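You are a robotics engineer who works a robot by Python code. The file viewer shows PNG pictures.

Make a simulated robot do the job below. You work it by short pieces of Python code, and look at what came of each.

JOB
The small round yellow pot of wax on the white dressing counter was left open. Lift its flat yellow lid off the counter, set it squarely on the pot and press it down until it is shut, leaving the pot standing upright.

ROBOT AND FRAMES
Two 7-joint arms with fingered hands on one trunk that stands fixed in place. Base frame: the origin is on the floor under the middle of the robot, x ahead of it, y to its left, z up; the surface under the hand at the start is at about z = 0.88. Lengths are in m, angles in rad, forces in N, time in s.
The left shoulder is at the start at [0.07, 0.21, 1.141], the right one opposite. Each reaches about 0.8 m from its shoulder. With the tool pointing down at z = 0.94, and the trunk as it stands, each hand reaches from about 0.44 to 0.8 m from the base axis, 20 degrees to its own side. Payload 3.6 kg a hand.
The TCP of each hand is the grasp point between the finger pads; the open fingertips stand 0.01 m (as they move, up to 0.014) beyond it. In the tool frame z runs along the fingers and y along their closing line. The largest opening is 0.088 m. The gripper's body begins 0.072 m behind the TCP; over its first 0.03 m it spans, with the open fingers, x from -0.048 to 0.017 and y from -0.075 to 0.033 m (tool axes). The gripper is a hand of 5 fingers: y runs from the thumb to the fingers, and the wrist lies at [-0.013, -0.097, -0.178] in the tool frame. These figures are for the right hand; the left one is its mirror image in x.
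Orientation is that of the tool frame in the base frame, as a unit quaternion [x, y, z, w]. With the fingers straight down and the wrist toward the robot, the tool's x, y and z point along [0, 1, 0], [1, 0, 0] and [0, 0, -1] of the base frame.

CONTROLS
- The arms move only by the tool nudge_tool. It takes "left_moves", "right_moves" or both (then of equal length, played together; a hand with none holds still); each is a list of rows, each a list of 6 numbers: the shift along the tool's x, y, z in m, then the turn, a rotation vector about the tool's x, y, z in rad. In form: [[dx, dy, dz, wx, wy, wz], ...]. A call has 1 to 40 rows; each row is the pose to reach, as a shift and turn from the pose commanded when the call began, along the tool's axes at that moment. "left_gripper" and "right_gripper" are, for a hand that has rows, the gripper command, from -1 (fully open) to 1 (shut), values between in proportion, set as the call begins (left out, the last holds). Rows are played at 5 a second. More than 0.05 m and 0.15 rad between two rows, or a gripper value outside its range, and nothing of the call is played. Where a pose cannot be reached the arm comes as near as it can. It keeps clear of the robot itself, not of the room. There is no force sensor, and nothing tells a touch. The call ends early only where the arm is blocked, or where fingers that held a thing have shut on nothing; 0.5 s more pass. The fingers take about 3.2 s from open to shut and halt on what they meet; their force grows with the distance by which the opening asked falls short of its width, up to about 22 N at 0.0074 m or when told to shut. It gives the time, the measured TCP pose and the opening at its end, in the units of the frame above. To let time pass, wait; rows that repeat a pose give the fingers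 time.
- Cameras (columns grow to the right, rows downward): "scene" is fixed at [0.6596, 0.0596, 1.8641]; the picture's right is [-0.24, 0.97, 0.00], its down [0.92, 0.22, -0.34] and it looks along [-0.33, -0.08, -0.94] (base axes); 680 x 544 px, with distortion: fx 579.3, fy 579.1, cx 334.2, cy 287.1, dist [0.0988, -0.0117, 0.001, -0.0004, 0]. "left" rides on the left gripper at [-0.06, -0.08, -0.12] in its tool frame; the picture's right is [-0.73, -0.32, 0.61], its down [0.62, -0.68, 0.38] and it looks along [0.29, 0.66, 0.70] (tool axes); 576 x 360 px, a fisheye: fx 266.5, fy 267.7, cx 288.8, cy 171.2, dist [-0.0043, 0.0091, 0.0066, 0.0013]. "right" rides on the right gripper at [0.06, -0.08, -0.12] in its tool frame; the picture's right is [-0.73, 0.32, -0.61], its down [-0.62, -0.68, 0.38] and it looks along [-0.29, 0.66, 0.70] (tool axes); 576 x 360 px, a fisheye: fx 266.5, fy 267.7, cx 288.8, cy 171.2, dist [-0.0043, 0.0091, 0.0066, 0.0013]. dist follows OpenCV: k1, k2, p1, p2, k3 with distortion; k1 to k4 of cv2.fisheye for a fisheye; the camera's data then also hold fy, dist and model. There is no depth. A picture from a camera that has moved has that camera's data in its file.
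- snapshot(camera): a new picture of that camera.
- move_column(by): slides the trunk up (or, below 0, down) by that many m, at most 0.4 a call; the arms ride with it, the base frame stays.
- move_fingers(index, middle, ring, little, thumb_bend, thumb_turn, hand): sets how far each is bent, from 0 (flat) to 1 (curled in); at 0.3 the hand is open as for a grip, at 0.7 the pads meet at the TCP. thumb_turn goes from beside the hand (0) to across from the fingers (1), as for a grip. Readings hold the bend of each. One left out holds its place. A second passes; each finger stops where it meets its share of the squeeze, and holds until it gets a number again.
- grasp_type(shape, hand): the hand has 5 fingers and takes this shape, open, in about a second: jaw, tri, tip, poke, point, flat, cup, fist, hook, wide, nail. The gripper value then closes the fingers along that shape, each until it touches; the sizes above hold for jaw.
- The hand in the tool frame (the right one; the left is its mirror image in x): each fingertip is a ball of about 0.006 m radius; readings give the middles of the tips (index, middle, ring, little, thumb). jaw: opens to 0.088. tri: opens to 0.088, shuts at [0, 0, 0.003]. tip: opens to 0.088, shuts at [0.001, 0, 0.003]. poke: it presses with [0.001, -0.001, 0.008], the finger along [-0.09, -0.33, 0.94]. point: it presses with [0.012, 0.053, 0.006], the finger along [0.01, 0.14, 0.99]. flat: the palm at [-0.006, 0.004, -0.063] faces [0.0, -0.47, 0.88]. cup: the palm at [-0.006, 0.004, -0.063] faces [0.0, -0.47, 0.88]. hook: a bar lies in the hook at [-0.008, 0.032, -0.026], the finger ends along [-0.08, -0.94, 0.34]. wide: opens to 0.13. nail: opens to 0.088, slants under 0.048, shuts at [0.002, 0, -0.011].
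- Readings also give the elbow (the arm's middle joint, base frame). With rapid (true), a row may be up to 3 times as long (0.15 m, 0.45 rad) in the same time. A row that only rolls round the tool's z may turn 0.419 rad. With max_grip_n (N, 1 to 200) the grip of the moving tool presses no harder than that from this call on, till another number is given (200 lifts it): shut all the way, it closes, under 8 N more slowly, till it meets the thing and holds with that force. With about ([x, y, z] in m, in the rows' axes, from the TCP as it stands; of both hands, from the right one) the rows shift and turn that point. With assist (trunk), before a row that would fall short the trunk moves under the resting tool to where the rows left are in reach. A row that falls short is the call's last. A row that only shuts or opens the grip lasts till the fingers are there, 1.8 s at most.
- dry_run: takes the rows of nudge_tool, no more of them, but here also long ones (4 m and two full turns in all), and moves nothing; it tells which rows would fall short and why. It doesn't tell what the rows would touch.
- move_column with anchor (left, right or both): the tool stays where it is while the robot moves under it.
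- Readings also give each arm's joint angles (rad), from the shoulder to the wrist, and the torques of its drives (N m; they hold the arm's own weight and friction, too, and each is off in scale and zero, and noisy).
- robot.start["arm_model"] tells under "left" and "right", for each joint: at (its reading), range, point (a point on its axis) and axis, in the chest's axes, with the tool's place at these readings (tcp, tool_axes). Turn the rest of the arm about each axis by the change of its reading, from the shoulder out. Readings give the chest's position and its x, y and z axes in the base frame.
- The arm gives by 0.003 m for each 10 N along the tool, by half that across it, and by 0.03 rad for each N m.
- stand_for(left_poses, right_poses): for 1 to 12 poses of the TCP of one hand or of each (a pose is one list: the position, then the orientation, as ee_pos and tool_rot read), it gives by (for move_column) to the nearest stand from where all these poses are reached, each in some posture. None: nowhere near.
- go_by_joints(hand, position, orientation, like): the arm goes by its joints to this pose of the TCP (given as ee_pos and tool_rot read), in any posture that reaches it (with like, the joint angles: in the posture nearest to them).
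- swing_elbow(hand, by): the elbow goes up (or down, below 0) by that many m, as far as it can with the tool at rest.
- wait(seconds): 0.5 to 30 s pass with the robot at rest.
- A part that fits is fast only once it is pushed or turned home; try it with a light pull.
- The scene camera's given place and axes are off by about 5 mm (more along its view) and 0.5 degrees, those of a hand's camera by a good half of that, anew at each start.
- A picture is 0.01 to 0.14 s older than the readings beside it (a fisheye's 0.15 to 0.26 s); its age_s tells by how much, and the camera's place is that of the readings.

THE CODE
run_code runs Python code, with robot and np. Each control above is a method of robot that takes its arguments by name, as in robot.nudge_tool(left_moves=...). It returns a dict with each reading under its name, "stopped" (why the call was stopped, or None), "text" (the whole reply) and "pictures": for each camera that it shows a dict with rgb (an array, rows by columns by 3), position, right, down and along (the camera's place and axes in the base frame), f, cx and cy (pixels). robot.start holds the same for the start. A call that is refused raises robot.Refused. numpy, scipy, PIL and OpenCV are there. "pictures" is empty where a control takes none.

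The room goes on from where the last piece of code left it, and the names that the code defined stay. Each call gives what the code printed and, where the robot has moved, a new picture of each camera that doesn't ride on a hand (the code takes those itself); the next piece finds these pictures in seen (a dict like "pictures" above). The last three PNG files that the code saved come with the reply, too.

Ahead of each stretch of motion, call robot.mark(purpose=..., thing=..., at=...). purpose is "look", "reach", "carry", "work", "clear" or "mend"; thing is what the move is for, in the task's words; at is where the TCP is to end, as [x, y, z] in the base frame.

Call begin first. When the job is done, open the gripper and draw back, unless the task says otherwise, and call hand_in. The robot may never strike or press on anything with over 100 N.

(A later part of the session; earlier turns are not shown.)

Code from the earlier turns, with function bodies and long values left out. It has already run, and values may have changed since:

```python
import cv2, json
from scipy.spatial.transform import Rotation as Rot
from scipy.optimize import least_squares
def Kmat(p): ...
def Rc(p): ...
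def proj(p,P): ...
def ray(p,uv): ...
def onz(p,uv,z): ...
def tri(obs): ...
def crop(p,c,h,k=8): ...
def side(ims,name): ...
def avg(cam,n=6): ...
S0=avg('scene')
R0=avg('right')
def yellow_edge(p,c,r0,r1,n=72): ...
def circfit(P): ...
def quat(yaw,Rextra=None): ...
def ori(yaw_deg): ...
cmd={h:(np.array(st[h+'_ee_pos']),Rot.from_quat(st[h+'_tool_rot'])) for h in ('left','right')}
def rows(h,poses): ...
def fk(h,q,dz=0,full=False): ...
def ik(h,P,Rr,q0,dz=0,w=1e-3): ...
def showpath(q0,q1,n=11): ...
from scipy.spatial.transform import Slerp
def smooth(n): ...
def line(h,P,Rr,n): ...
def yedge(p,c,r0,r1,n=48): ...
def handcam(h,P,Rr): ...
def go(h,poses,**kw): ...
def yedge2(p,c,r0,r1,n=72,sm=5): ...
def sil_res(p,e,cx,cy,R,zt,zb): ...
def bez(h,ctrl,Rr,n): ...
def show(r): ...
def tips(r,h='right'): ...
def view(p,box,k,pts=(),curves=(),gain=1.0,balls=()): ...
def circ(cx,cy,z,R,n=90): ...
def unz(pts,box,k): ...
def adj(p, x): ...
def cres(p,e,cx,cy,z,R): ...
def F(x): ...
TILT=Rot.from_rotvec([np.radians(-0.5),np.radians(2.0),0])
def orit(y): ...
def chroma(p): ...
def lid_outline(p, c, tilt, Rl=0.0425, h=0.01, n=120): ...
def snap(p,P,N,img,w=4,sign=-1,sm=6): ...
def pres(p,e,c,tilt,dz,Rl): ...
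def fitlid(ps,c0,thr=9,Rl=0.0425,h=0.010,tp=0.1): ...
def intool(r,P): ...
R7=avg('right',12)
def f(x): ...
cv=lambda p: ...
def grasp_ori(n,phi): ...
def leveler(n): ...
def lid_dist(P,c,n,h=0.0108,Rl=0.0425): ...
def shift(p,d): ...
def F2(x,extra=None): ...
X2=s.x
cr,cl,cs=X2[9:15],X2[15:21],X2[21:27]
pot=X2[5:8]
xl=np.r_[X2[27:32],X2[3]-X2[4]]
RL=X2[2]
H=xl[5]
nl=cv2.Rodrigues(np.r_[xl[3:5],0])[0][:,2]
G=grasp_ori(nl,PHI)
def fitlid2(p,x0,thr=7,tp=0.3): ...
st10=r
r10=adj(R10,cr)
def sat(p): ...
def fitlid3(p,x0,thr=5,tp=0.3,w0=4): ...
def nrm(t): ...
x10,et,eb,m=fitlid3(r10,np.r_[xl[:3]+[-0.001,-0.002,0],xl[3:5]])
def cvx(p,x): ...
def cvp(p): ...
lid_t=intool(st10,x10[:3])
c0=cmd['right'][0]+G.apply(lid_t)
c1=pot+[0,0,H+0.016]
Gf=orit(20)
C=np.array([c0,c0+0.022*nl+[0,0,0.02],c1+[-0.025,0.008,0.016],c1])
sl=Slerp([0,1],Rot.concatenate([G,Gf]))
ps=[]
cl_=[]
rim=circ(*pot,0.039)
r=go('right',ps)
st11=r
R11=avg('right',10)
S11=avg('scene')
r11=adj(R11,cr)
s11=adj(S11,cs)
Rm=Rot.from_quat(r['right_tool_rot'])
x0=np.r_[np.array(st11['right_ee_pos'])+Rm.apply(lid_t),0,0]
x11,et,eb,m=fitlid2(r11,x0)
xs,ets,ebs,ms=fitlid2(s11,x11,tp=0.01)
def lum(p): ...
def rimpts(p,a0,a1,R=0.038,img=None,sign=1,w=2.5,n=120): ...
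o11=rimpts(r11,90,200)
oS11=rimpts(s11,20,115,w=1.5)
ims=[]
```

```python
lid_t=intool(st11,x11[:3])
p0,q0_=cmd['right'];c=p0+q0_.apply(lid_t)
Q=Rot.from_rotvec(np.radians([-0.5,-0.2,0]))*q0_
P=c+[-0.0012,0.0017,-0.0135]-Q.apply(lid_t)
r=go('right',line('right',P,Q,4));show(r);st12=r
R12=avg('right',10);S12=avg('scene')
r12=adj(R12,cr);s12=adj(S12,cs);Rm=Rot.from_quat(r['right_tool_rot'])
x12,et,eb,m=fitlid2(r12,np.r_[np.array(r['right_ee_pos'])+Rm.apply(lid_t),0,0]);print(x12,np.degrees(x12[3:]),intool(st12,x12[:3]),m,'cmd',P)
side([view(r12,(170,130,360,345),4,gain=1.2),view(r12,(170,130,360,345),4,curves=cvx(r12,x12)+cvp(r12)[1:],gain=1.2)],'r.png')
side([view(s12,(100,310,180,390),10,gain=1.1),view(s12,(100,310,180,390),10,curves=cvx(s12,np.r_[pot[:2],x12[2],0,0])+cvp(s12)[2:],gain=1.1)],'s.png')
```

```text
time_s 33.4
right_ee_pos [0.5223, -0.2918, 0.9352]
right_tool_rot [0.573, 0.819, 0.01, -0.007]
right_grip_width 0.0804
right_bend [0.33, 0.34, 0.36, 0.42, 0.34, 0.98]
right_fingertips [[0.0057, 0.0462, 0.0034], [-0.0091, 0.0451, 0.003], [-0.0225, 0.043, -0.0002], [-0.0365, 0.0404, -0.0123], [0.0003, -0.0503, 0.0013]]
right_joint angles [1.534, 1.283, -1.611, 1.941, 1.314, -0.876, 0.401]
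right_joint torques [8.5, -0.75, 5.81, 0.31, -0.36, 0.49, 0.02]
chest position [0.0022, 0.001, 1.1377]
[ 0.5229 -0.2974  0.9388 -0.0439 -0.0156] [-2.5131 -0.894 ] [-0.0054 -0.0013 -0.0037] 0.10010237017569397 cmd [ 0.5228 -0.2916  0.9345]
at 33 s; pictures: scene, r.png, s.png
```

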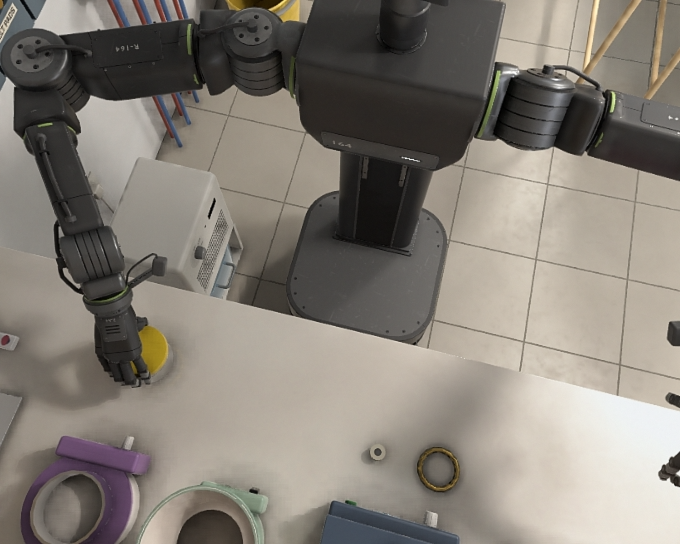

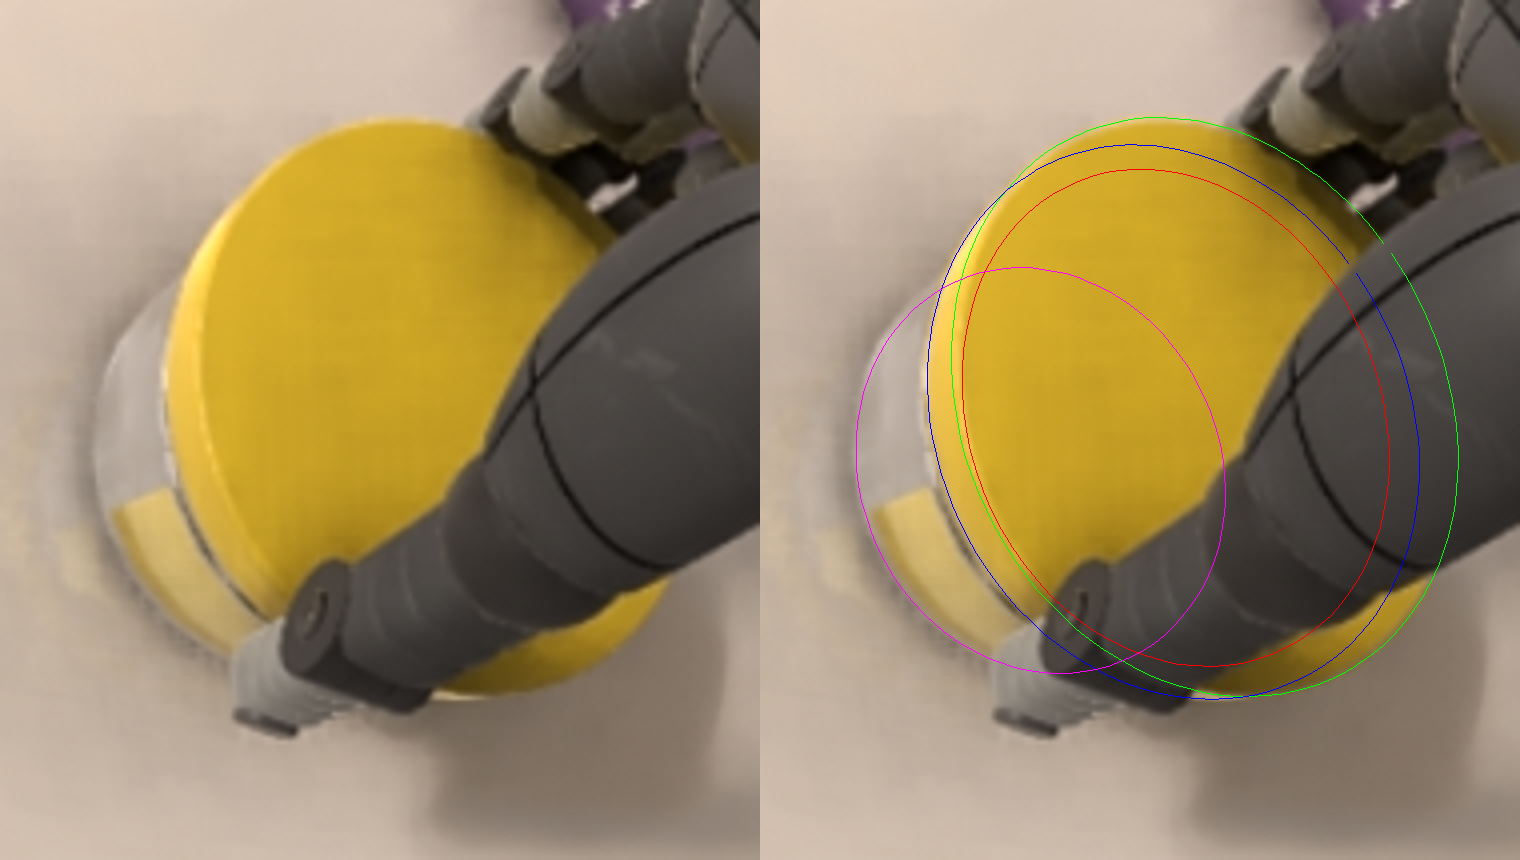

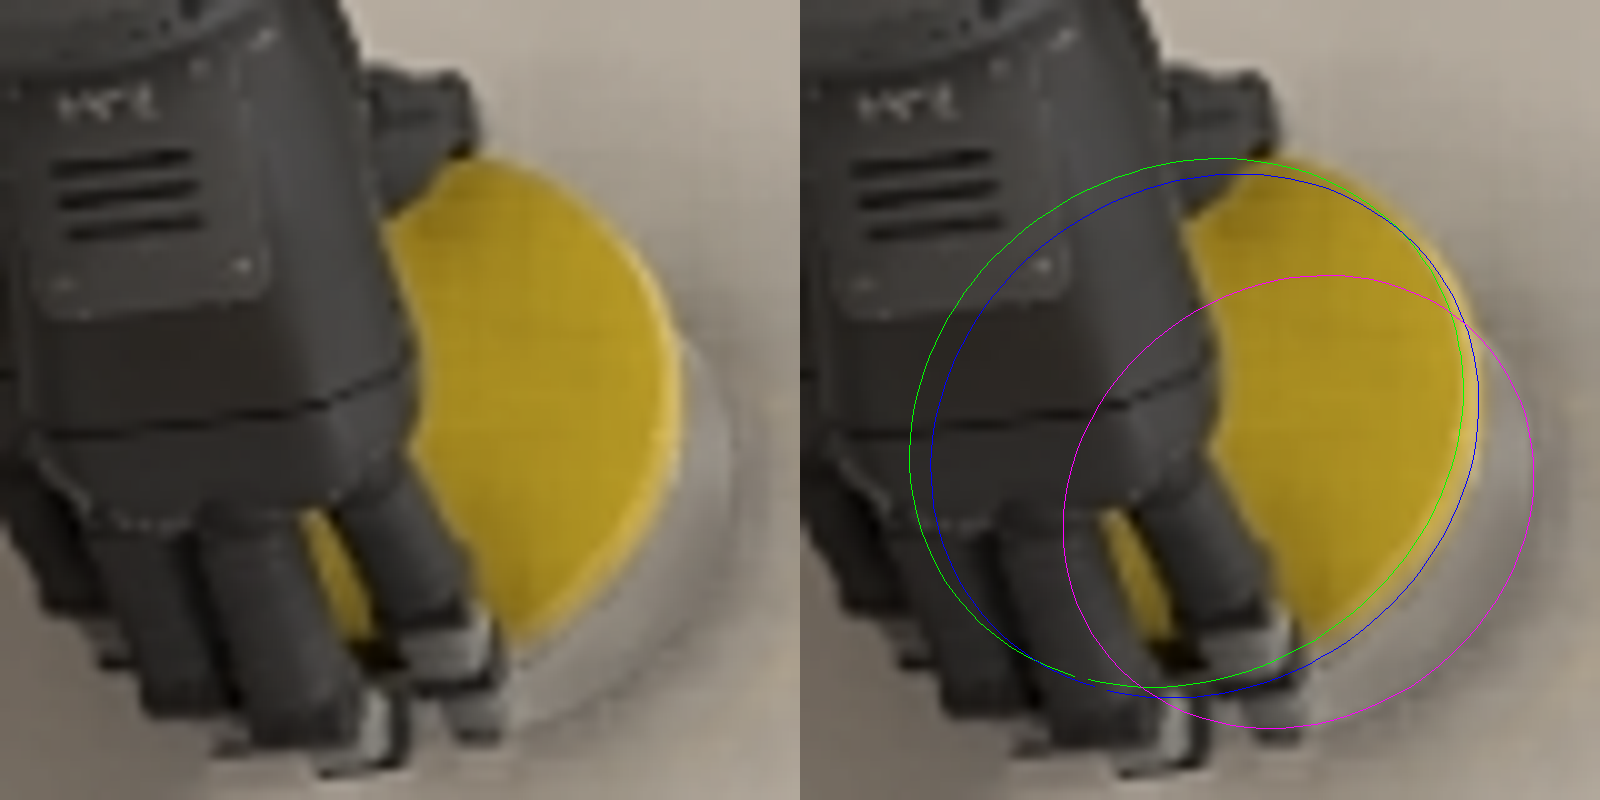

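```python
lid_t=intool(st12,x12[:3])
p0,q0_=cmd['right'];c=p0+q0_.apply(lid_t)
Q=Rot.from_rotvec(np.radians([1.6,0.3,0]))*q0_
ps=[(c+[0.0014,-0.0005,-dz]-Q.apply(lid_t),Q) for dz in (0.0005,0.002,0.0045,0.007,0.009,0.0105)]
r=go('right',ps);show(r);st13=r
R13=avg('right',10);S13=avg('scene')
r13=adj(R13,cr);s13=adj(S13,cs);Rm=Rot.from_quat(r['right_tool_rot'])
x13,et,eb,m=fitlid2(r13,np.r_[np.array(r['right_ee_pos'])+Rm.apply(lid_t),0,0]);print(x13,np.degrees(x13[3:]),intool(st13,x13[:3]),m,'cmd',cmd['right'][0])
side([view(r13,(170,130,360,345),4,gain=1.2),view(r13,(170,130,360,345),4,curves=cvx(r13,x13)+cvp(r13)[1:],gain=1.2)],'r.png')
side([view(s13,(100,310,180,390),10,gain=1.1),view(s13,(100,310,180,390),10,curves=cvx(s13,np.r_[pot[:2],x13[2],0,0])+cvp(s13)[2:],gain=1.1)],'s.png')
```

```text
time_s 34.9
right_ee_pos [0.5242, -0.2905, 0.926]
right_tool_rot [0.573, 0.819, 0.021, -0.016]
right_grip_width 0.0858
right_bend [0.33, 0.34, 0.36, 0.42, 0.34, 0.98]
right_fingertips [[0.0057, 0.0462, 0.0034], [-0.0108, 0.0456, 0.0038], [-0.0229, 0.0441, -0.0001], [-0.0365, 0.0404, -0.0123], [-0.0016, -0.0503, 0.0009]]
right_joint angles [1.508, 1.278, -1.613, 1.913, 1.335, -0.838, 0.382]
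right_joint torques [5.8, -0.86, 3.7, 0.55, -0.23, 0.03, 0.05]
chest position [0.0021, 0.0015, 1.1383]
[ 0.5261 -0.2977  0.9299 -0.0062 -0.0014] [-0.3565 -0.0808] [-0.0072 -0.0006 -0.0042] 0.16222165459738963 cmd [ 0.5242 -0.292   0.9241]
at 35 s; pictures: scene, r.png, s.png
```

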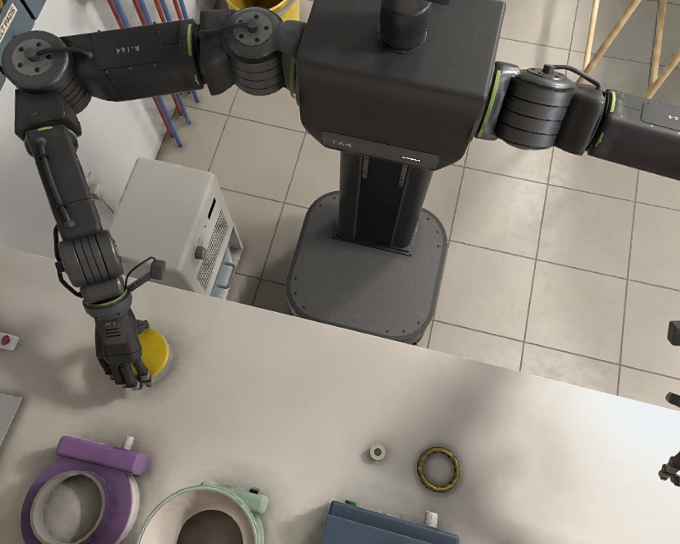

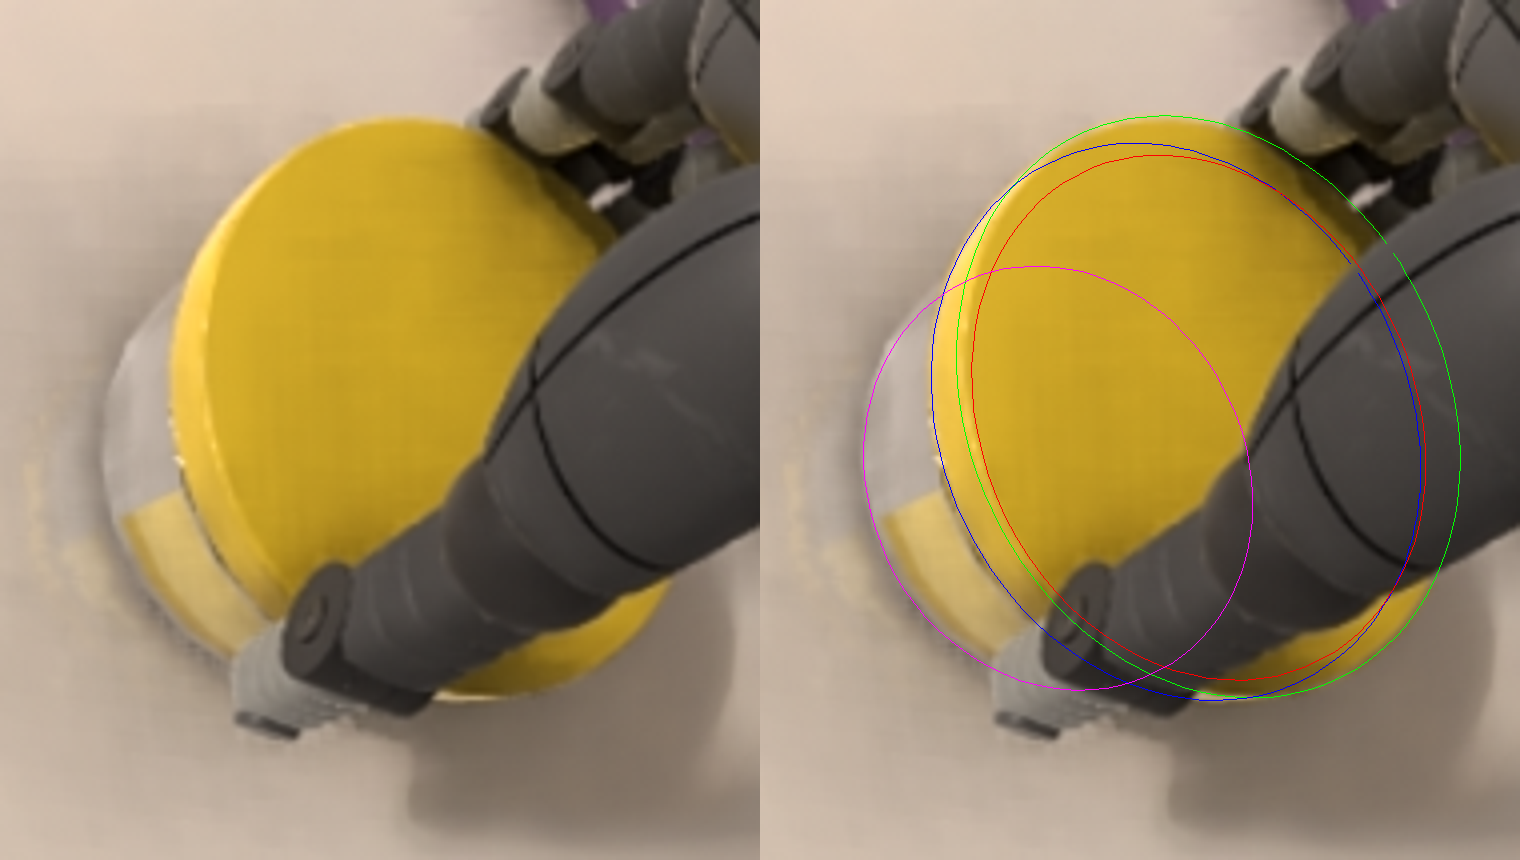

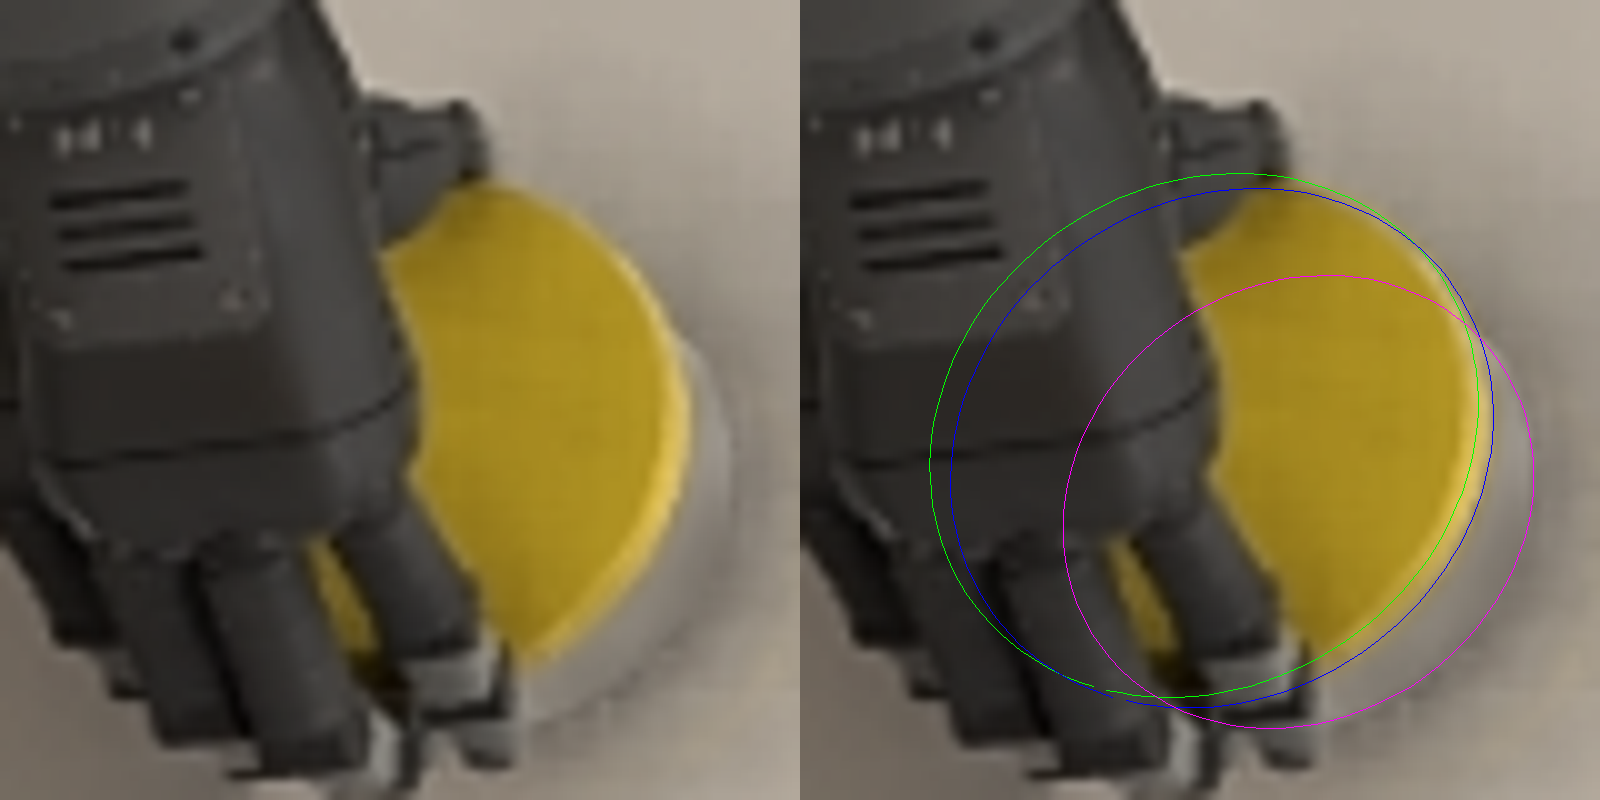

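```python
def force(r,ref):
    q=np.array(r['right_joint angles']);p0=fk('right',q)[0]
    J=np.array([(fk('right',q+1e-5*np.eye(7)[i])[0]-p0)/1e-5 for i in range(7)])
    dt=np.array(r['right_joint torques'])-np.array(ref['right_joint torques'])
    return -np.linalg.lstsq(J,dt,rcond=None)[0]
print(force(st13,st12))
Pseat,Qs=cmd['right']
robot.mark(purpose="work",thing="flat yellow lid",at=(Pseat-[0,0,0.002]).tolist())
r=go('right',[(Pseat-[0,0,dz],Qs) for dz in (0.0005,0.0015,0.003,0.0045,0.006)],right_gripper=1,max_grip_n=18);show(r);st14=r
print('force',force(r,st12))
R14=avg('right',10);S14=avg('scene')
r14=adj(R14,cr);s14=adj(S14,cs);Rm=Rot.from_quat(r['right_tool_rot'])
x14,et,eb,m=fitlid2(r14,x13);print(x14,np.degrees(x14[3:]),intool(st14,x14[:3]),m,'cmd',cmd['right'][0])
side([view(r13,(170,130,360,345),4,gain=1.2),view(r14,(170,130,360,345),4,gain=1.2)],'r.png')
side([view(s13,(100,310,180,390),10,gain=1.1),view(s14,(100,310,180,390),10,gain=1.1)],'s.png')
```

```text
[ 0.6814 -0.4364  5.2666]
time_s 36.3
right_ee_pos [0.5241, -0.2916, 0.9238]
right_tool_rot [0.572, 0.82, 0.02, -0.016]
right_grip_width 0.0833
right_bend [0.36, 0.35, 0.37, 0.42, 0.34, 0.98]
right_fingertips [[0.005, 0.0427, 0.0039], [-0.0094, 0.0449, 0.0031], [-0.0228, 0.0432, 0.0003], [-0.0365, 0.0404, -0.0123], [-0.0007, -0.0486, 0.0022]]
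right_joint angles [1.501, 1.272, -1.613, 1.904, 1.332, -0.833, 0.38]
right_joint torques [3.07, -0.81, 1.37, 0.46, -0.43, -0.07, 0.03]
chest position [-0.0003, 0.0, 1.1373]
force [-0.0767 -0.4964 11.3601]
[ 0.5254 -0.2978  0.9286 -0.0037 -0.0003] [-0.2143 -0.0158] [-0.006  -0.0008 -0.0052] 0.15884447976523167 cmd [ 0.5242 -0.292   0.9181]
at 36 s; pictures: scene, r.png, s.png
```

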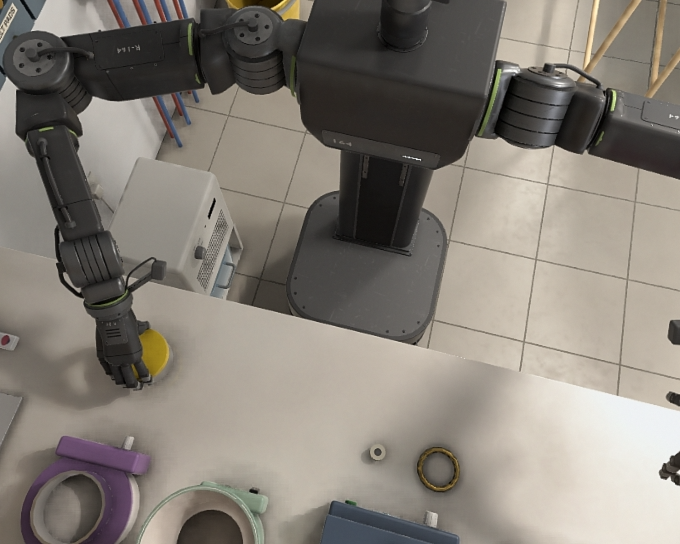

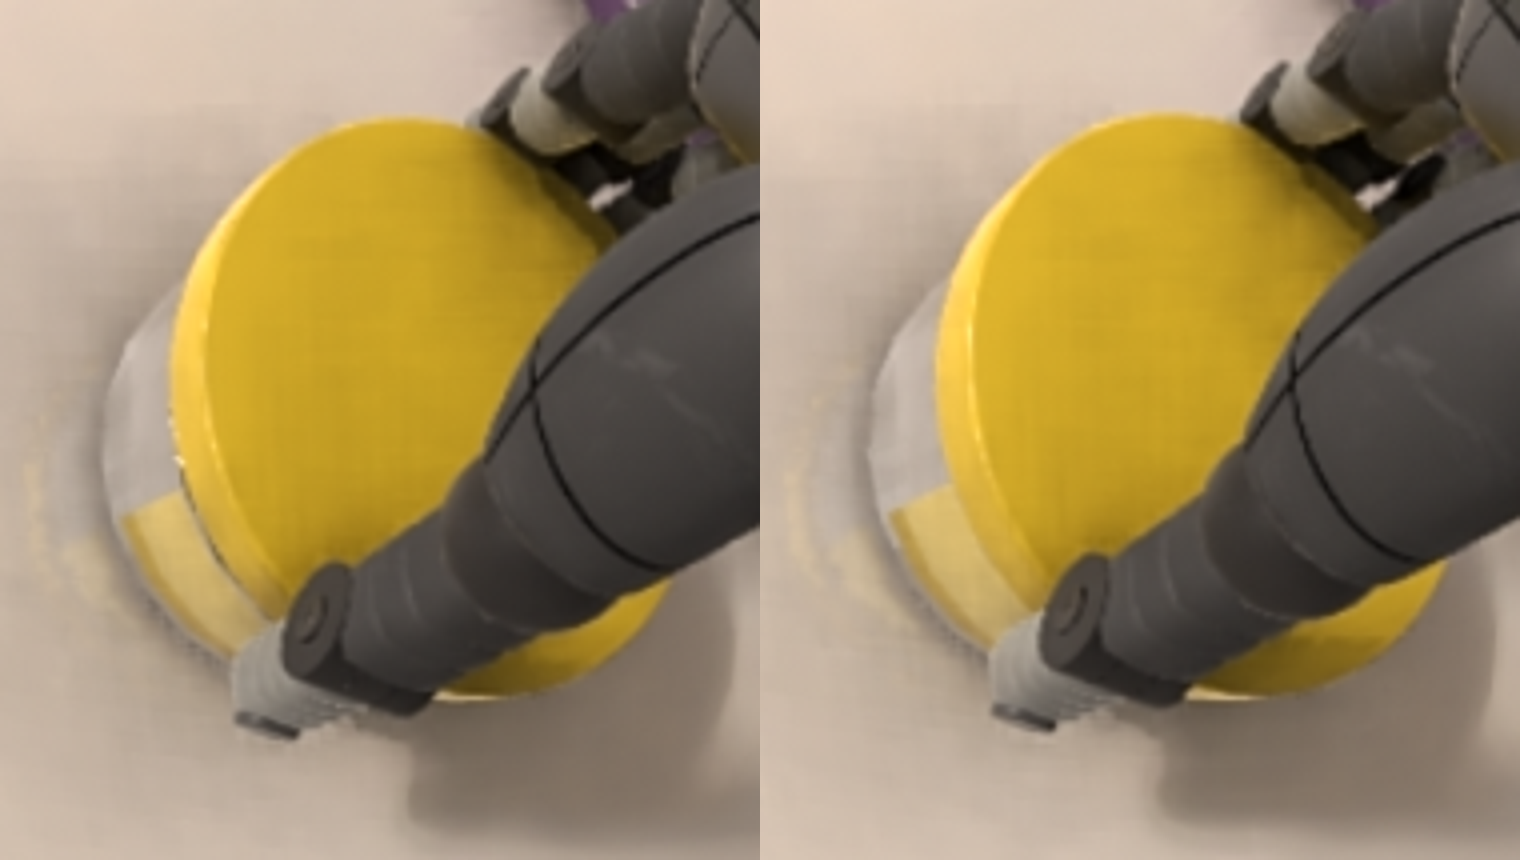

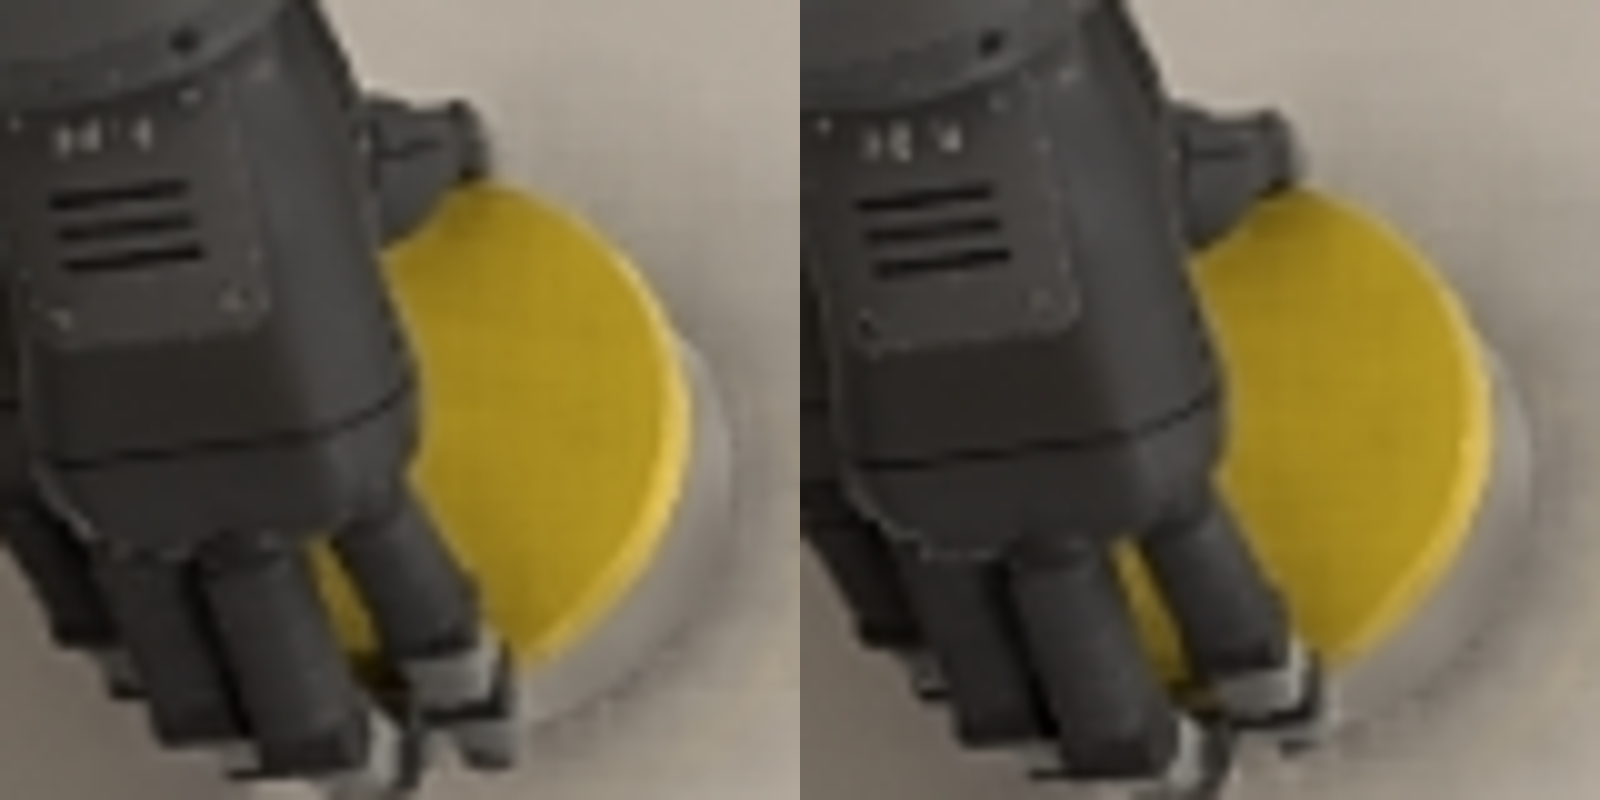

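```python
r=go('right',[(Pseat-[0,0,dz],Qs) for dz in (0.008,0.010,0.012,0.014)]);show(r);st15=r
print('force',force(r,st12))
R15=avg('right',10);S15=avg('scene')
r15=adj(R15,cr);s15=adj(S15,cs)
x15,et,eb,m=fitlid2(r15,x14);print(x15,np.degrees(x15[3:]),intool(st15,x15[:3]),m,'cmd',cmd['right'][0])
side([view(r14,(170,130,360,345),4,gain=1.2),view(r15,(170,130,360,345),4,gain=1.2)],'r.png')
side([view(s14,(100,310,180,390),10,gain=1.1),view(s15,(100,310,180,390),10,gain=1.1)],'s.png')
```

```text
time_s 37.5
right_ee_pos [0.5224, -0.2898, 0.9194]
right_tool_rot [0.573, 0.819, 0.02, -0.015]
right_grip_width 0.083
right_bend [0.35, 0.36, 0.37, 0.42, 0.35, 0.97]
right_fingertips [[0.0057, 0.0446, 0.004], [-0.0096, 0.0442, 0.0028], [-0.0228, 0.0432, 0.0003], [-0.0365, 0.0404, -0.0123], [-0.0007, -0.0486, 0.0022]]
right_joint angles [1.489, 1.269, -1.614, 1.902, 1.321, -0.822, 0.386]
right_joint torques [0.1, -1.58, -1.82, 0.14, -0.19, -0.86, -0.16]
chest position [-0.0016, 0.0011, 1.1393]
force [-1.5516 -1.3818 19.3241]
[ 0.5264 -0.2978  0.9296 -0.0059  0.0008] [-0.3388  0.0453] [-0.0084  0.0012 -0.0106] 0.18600358615774135 cmd [ 0.5242 -0.292   0.9101]
at 38 s; pictures: scene, r.png, s.png
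```

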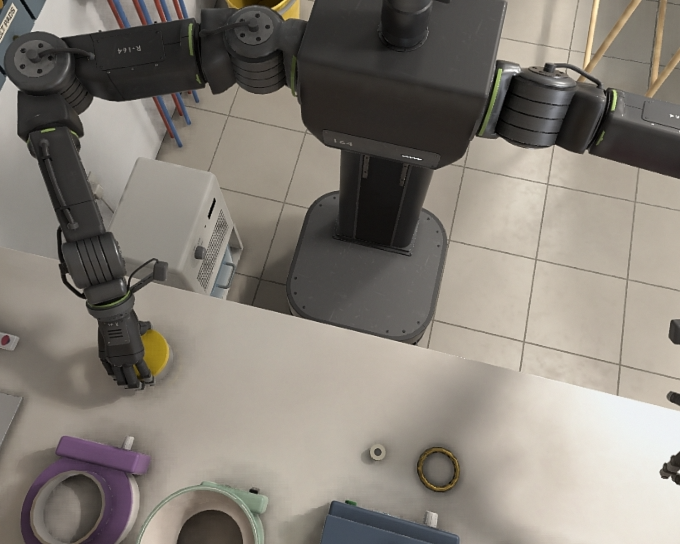

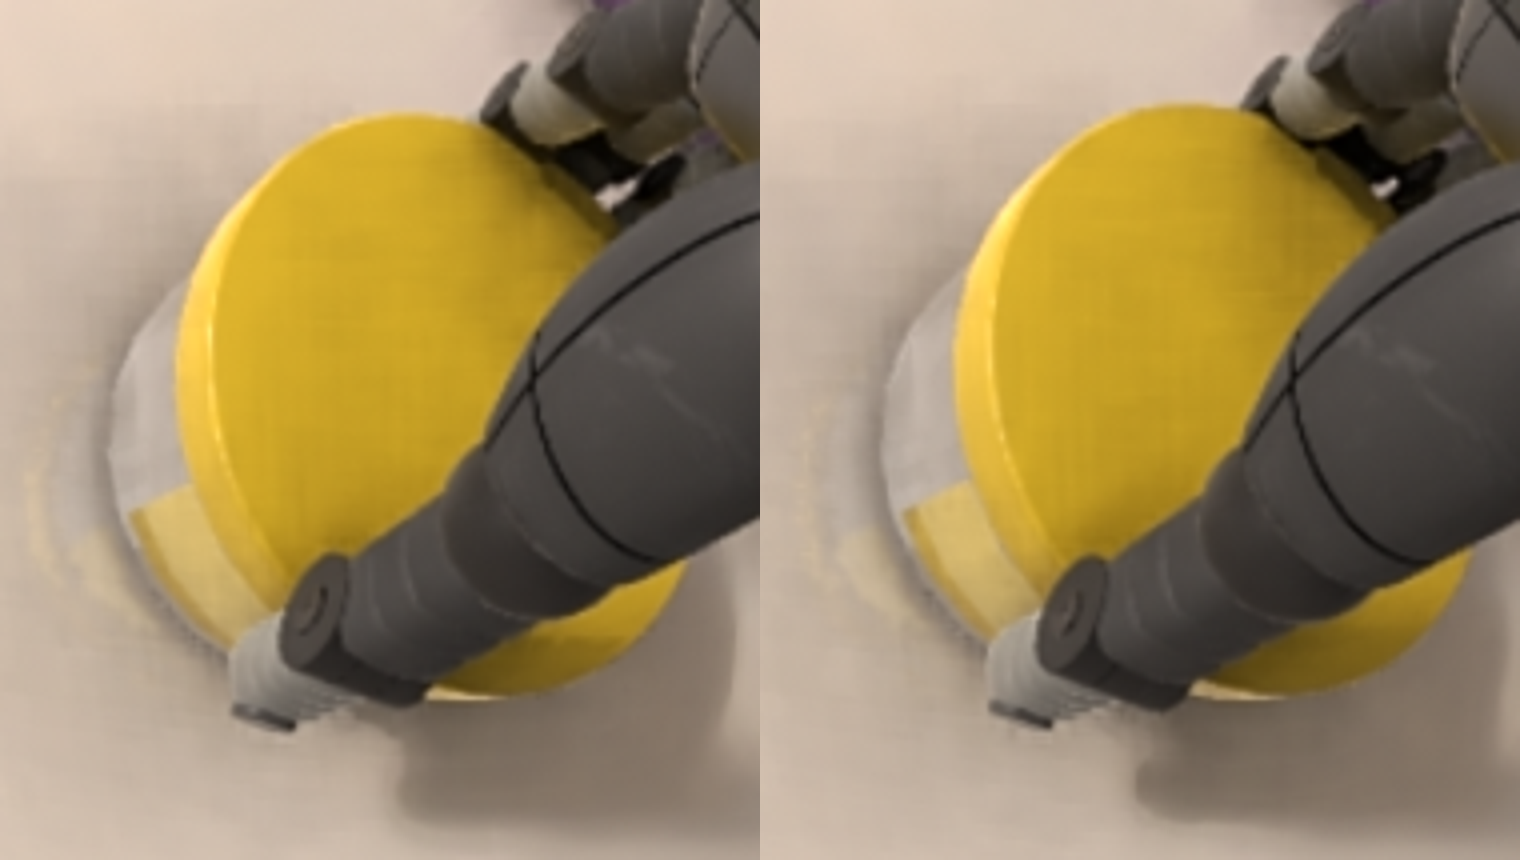

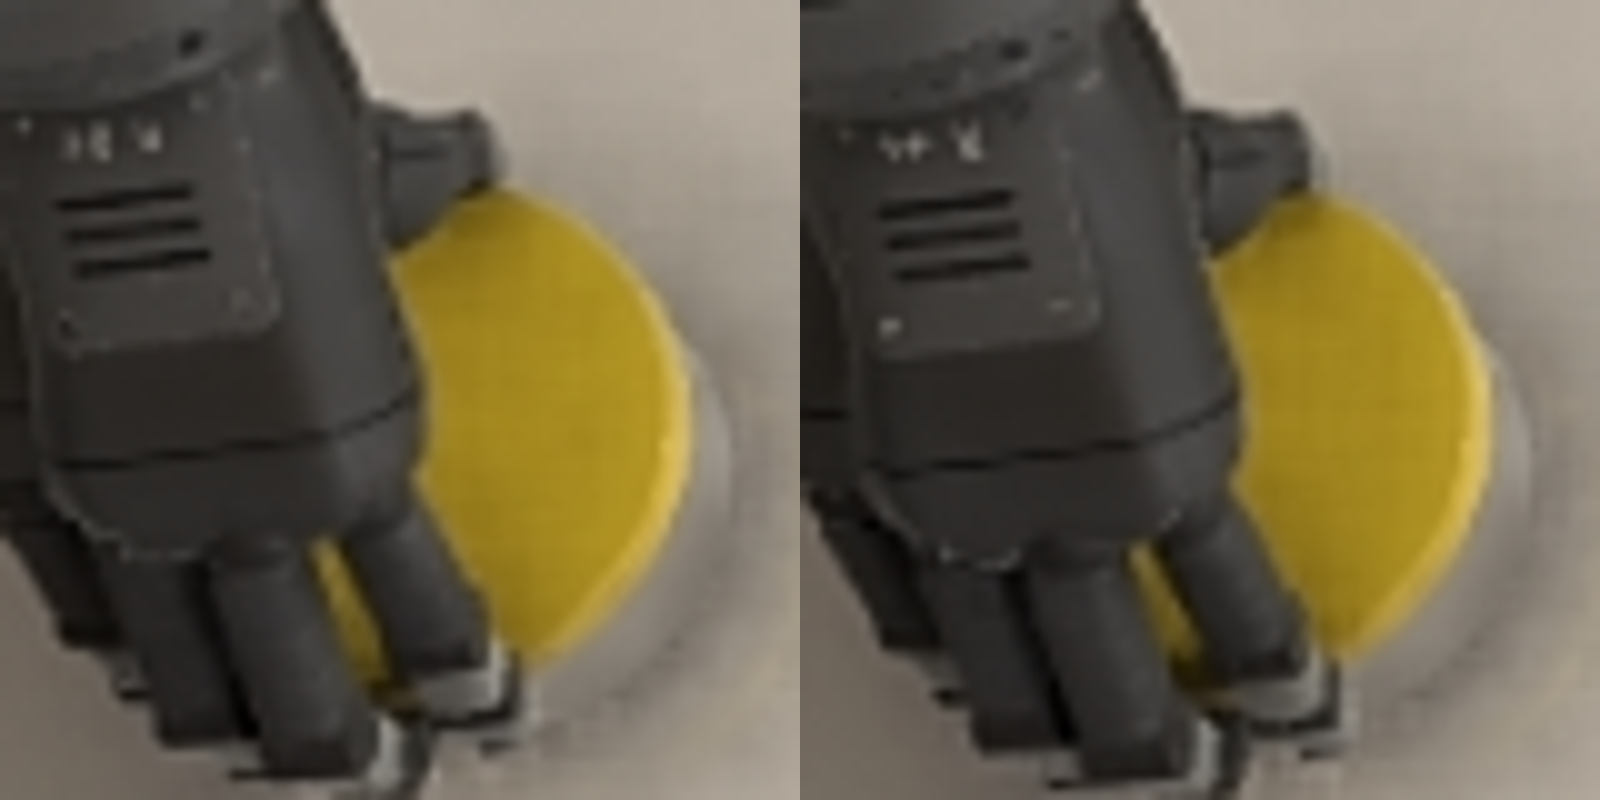

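```python
robot.mark(purpose="work",thing="flat yellow lid",at=(Pseat+[0,0,0.003]).tolist())
Ppull=Pseat+[-0.001,0.001,0.0035]
r=go('right',line('right',Ppull,Qs,7),right_gripper=1,max_grip_n=8);show(r);st16=r
print('force',force(r,st12))
R16=avg('right',10);S16=avg('scene')
r16=adj(R16,cr);s16=adj(S16,cs)
x16,et,eb,m=fitlid2(r16,x15+[0,0,0.005,0,0]);print(x16,np.degrees(x16[3:]),intool(st16,x16[:3]),m,'cmd',cmd['right'][0])
side([view(r15,(170,130,360,345),4,gain=1.2,curves=cvp(r15)[2:]),view(r16,(170,130,360,345),4,gain=1.2,curves=cvp(r16)[2:])],'r.png')
side([view(s15,(70,310,180,400),7,gain=1.1),view(s16,(70,310,180,400),7,gain=1.1)],'s.png')
```

```text
time_s 39.3
right_ee_pos [0.5235, -0.2903, 0.9268]
right_tool_rot [0.573, 0.819, 0.019, -0.018]
right_grip_width 0.0805
right_bend [0.35, 0.35, 0.36, 0.42, 0.32, 0.97]
right_fingertips [[0.0054, 0.0432, 0.0035], [-0.0096, 0.0442, 0.0028], [-0.0225, 0.0445, -0.0004], [-0.0365, 0.0404, -0.0123], [0.0012, -0.0481, 0.0023]]
right_joint angles [1.503, 1.281, -1.599, 1.922, 1.335, -0.852, 0.387]
right_joint torques [9.37, 0.82, 6.12, 0.84, -0.36, 0.46, 0.04]
chest position [0.0023, -0.0003, 1.1373]
force [ 4.972   2.092  -4.0211]
[ 0.5242 -0.2974  0.9335  0.0166 -0.0973] [ 0.9487 -5.5731] [-0.0066 -0.0017 -0.0071] 0.1649477690528445 cmd [ 0.5232 -0.291   0.9276]
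at 39 s; pictures: scene, r.png, s.png
```

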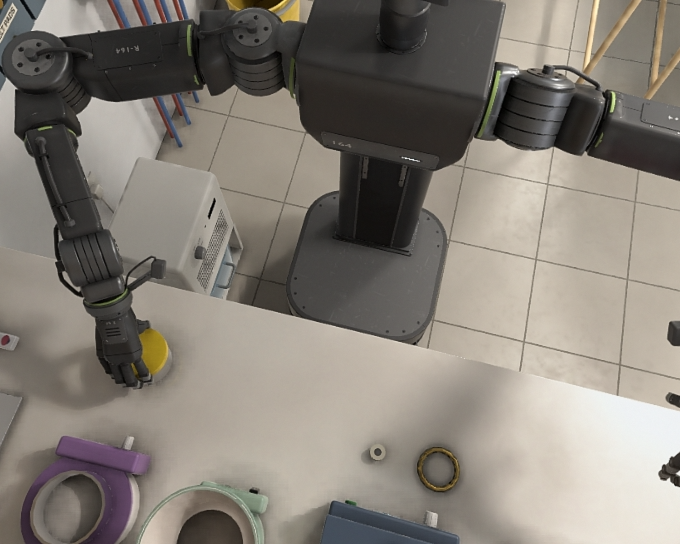

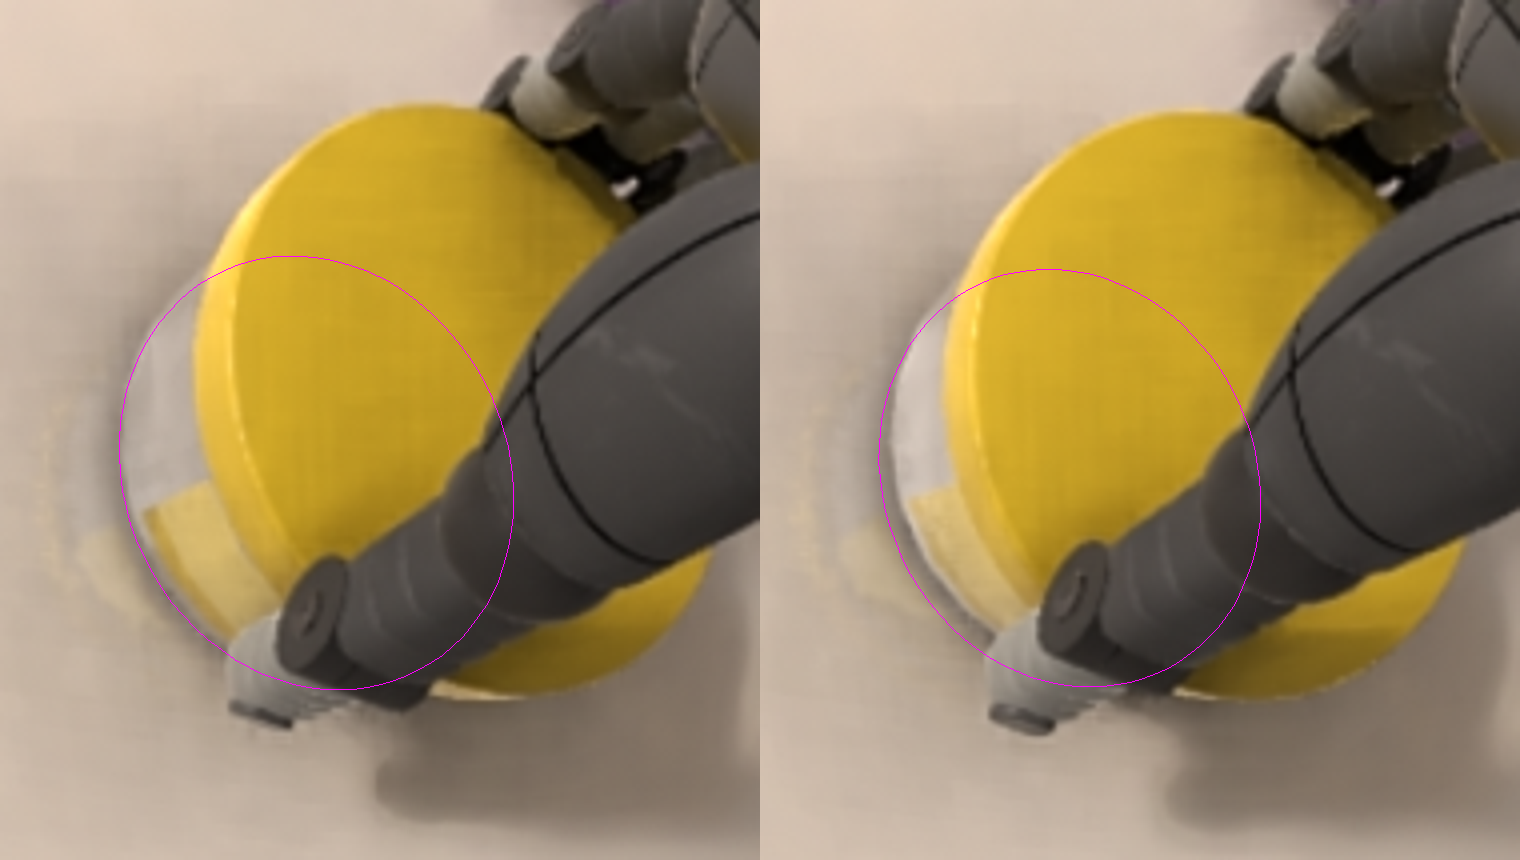

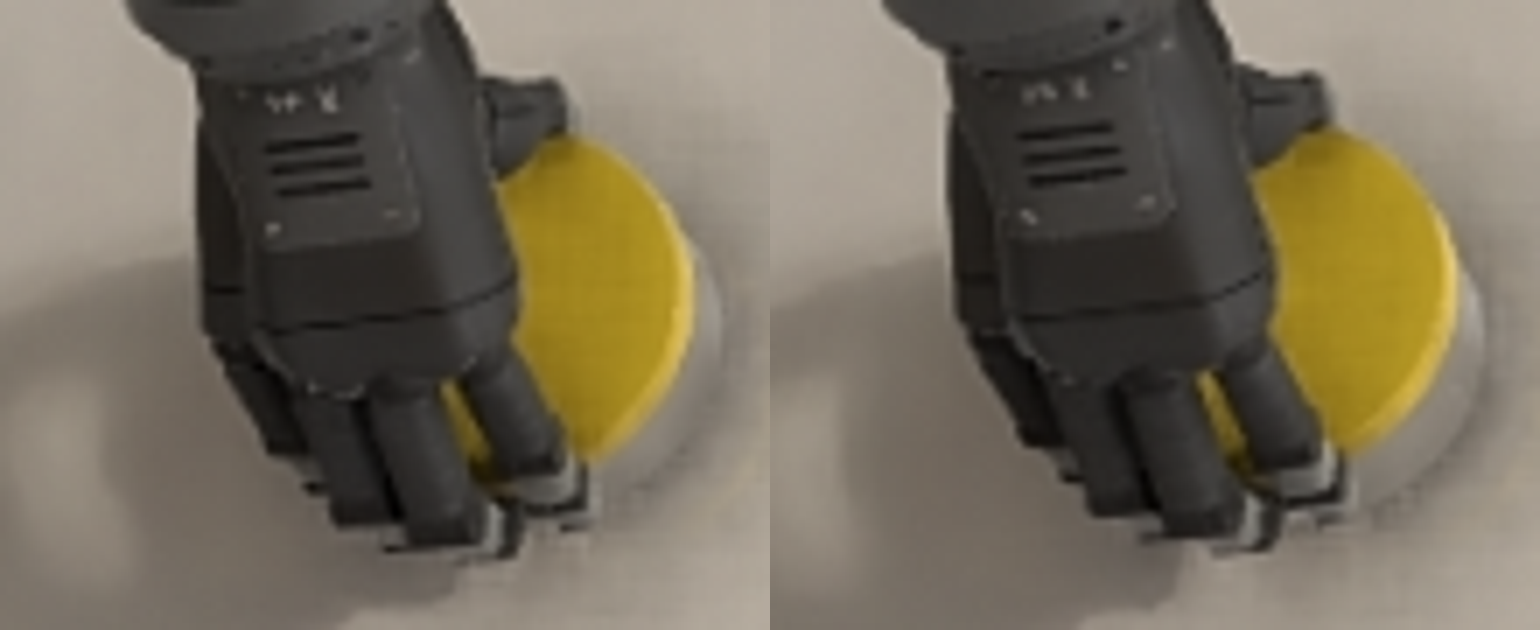

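```python
def potbase(x,h=0.0500,R=0.0388):
    t,b,_,_=lid_outline(r16,x[:3],x[3:5],R,h);return b
ims=[]
for p,x in((r15,x15),(r16,x16)):
    ims.append(view(p,(185,175,255,305),8,gain=1.15))
    ims.append(view(p,(185,175,255,305),8,gain=1.15,curves=[(proj(p,potbase(x)),(0,200,0)),(proj(p,potbase(x15)),(255,0,255))]))
side(ims[:2],'a.png');side(ims[2:],'b.png')
```

```text
at 39 s; pictures: a.png, b.png
```

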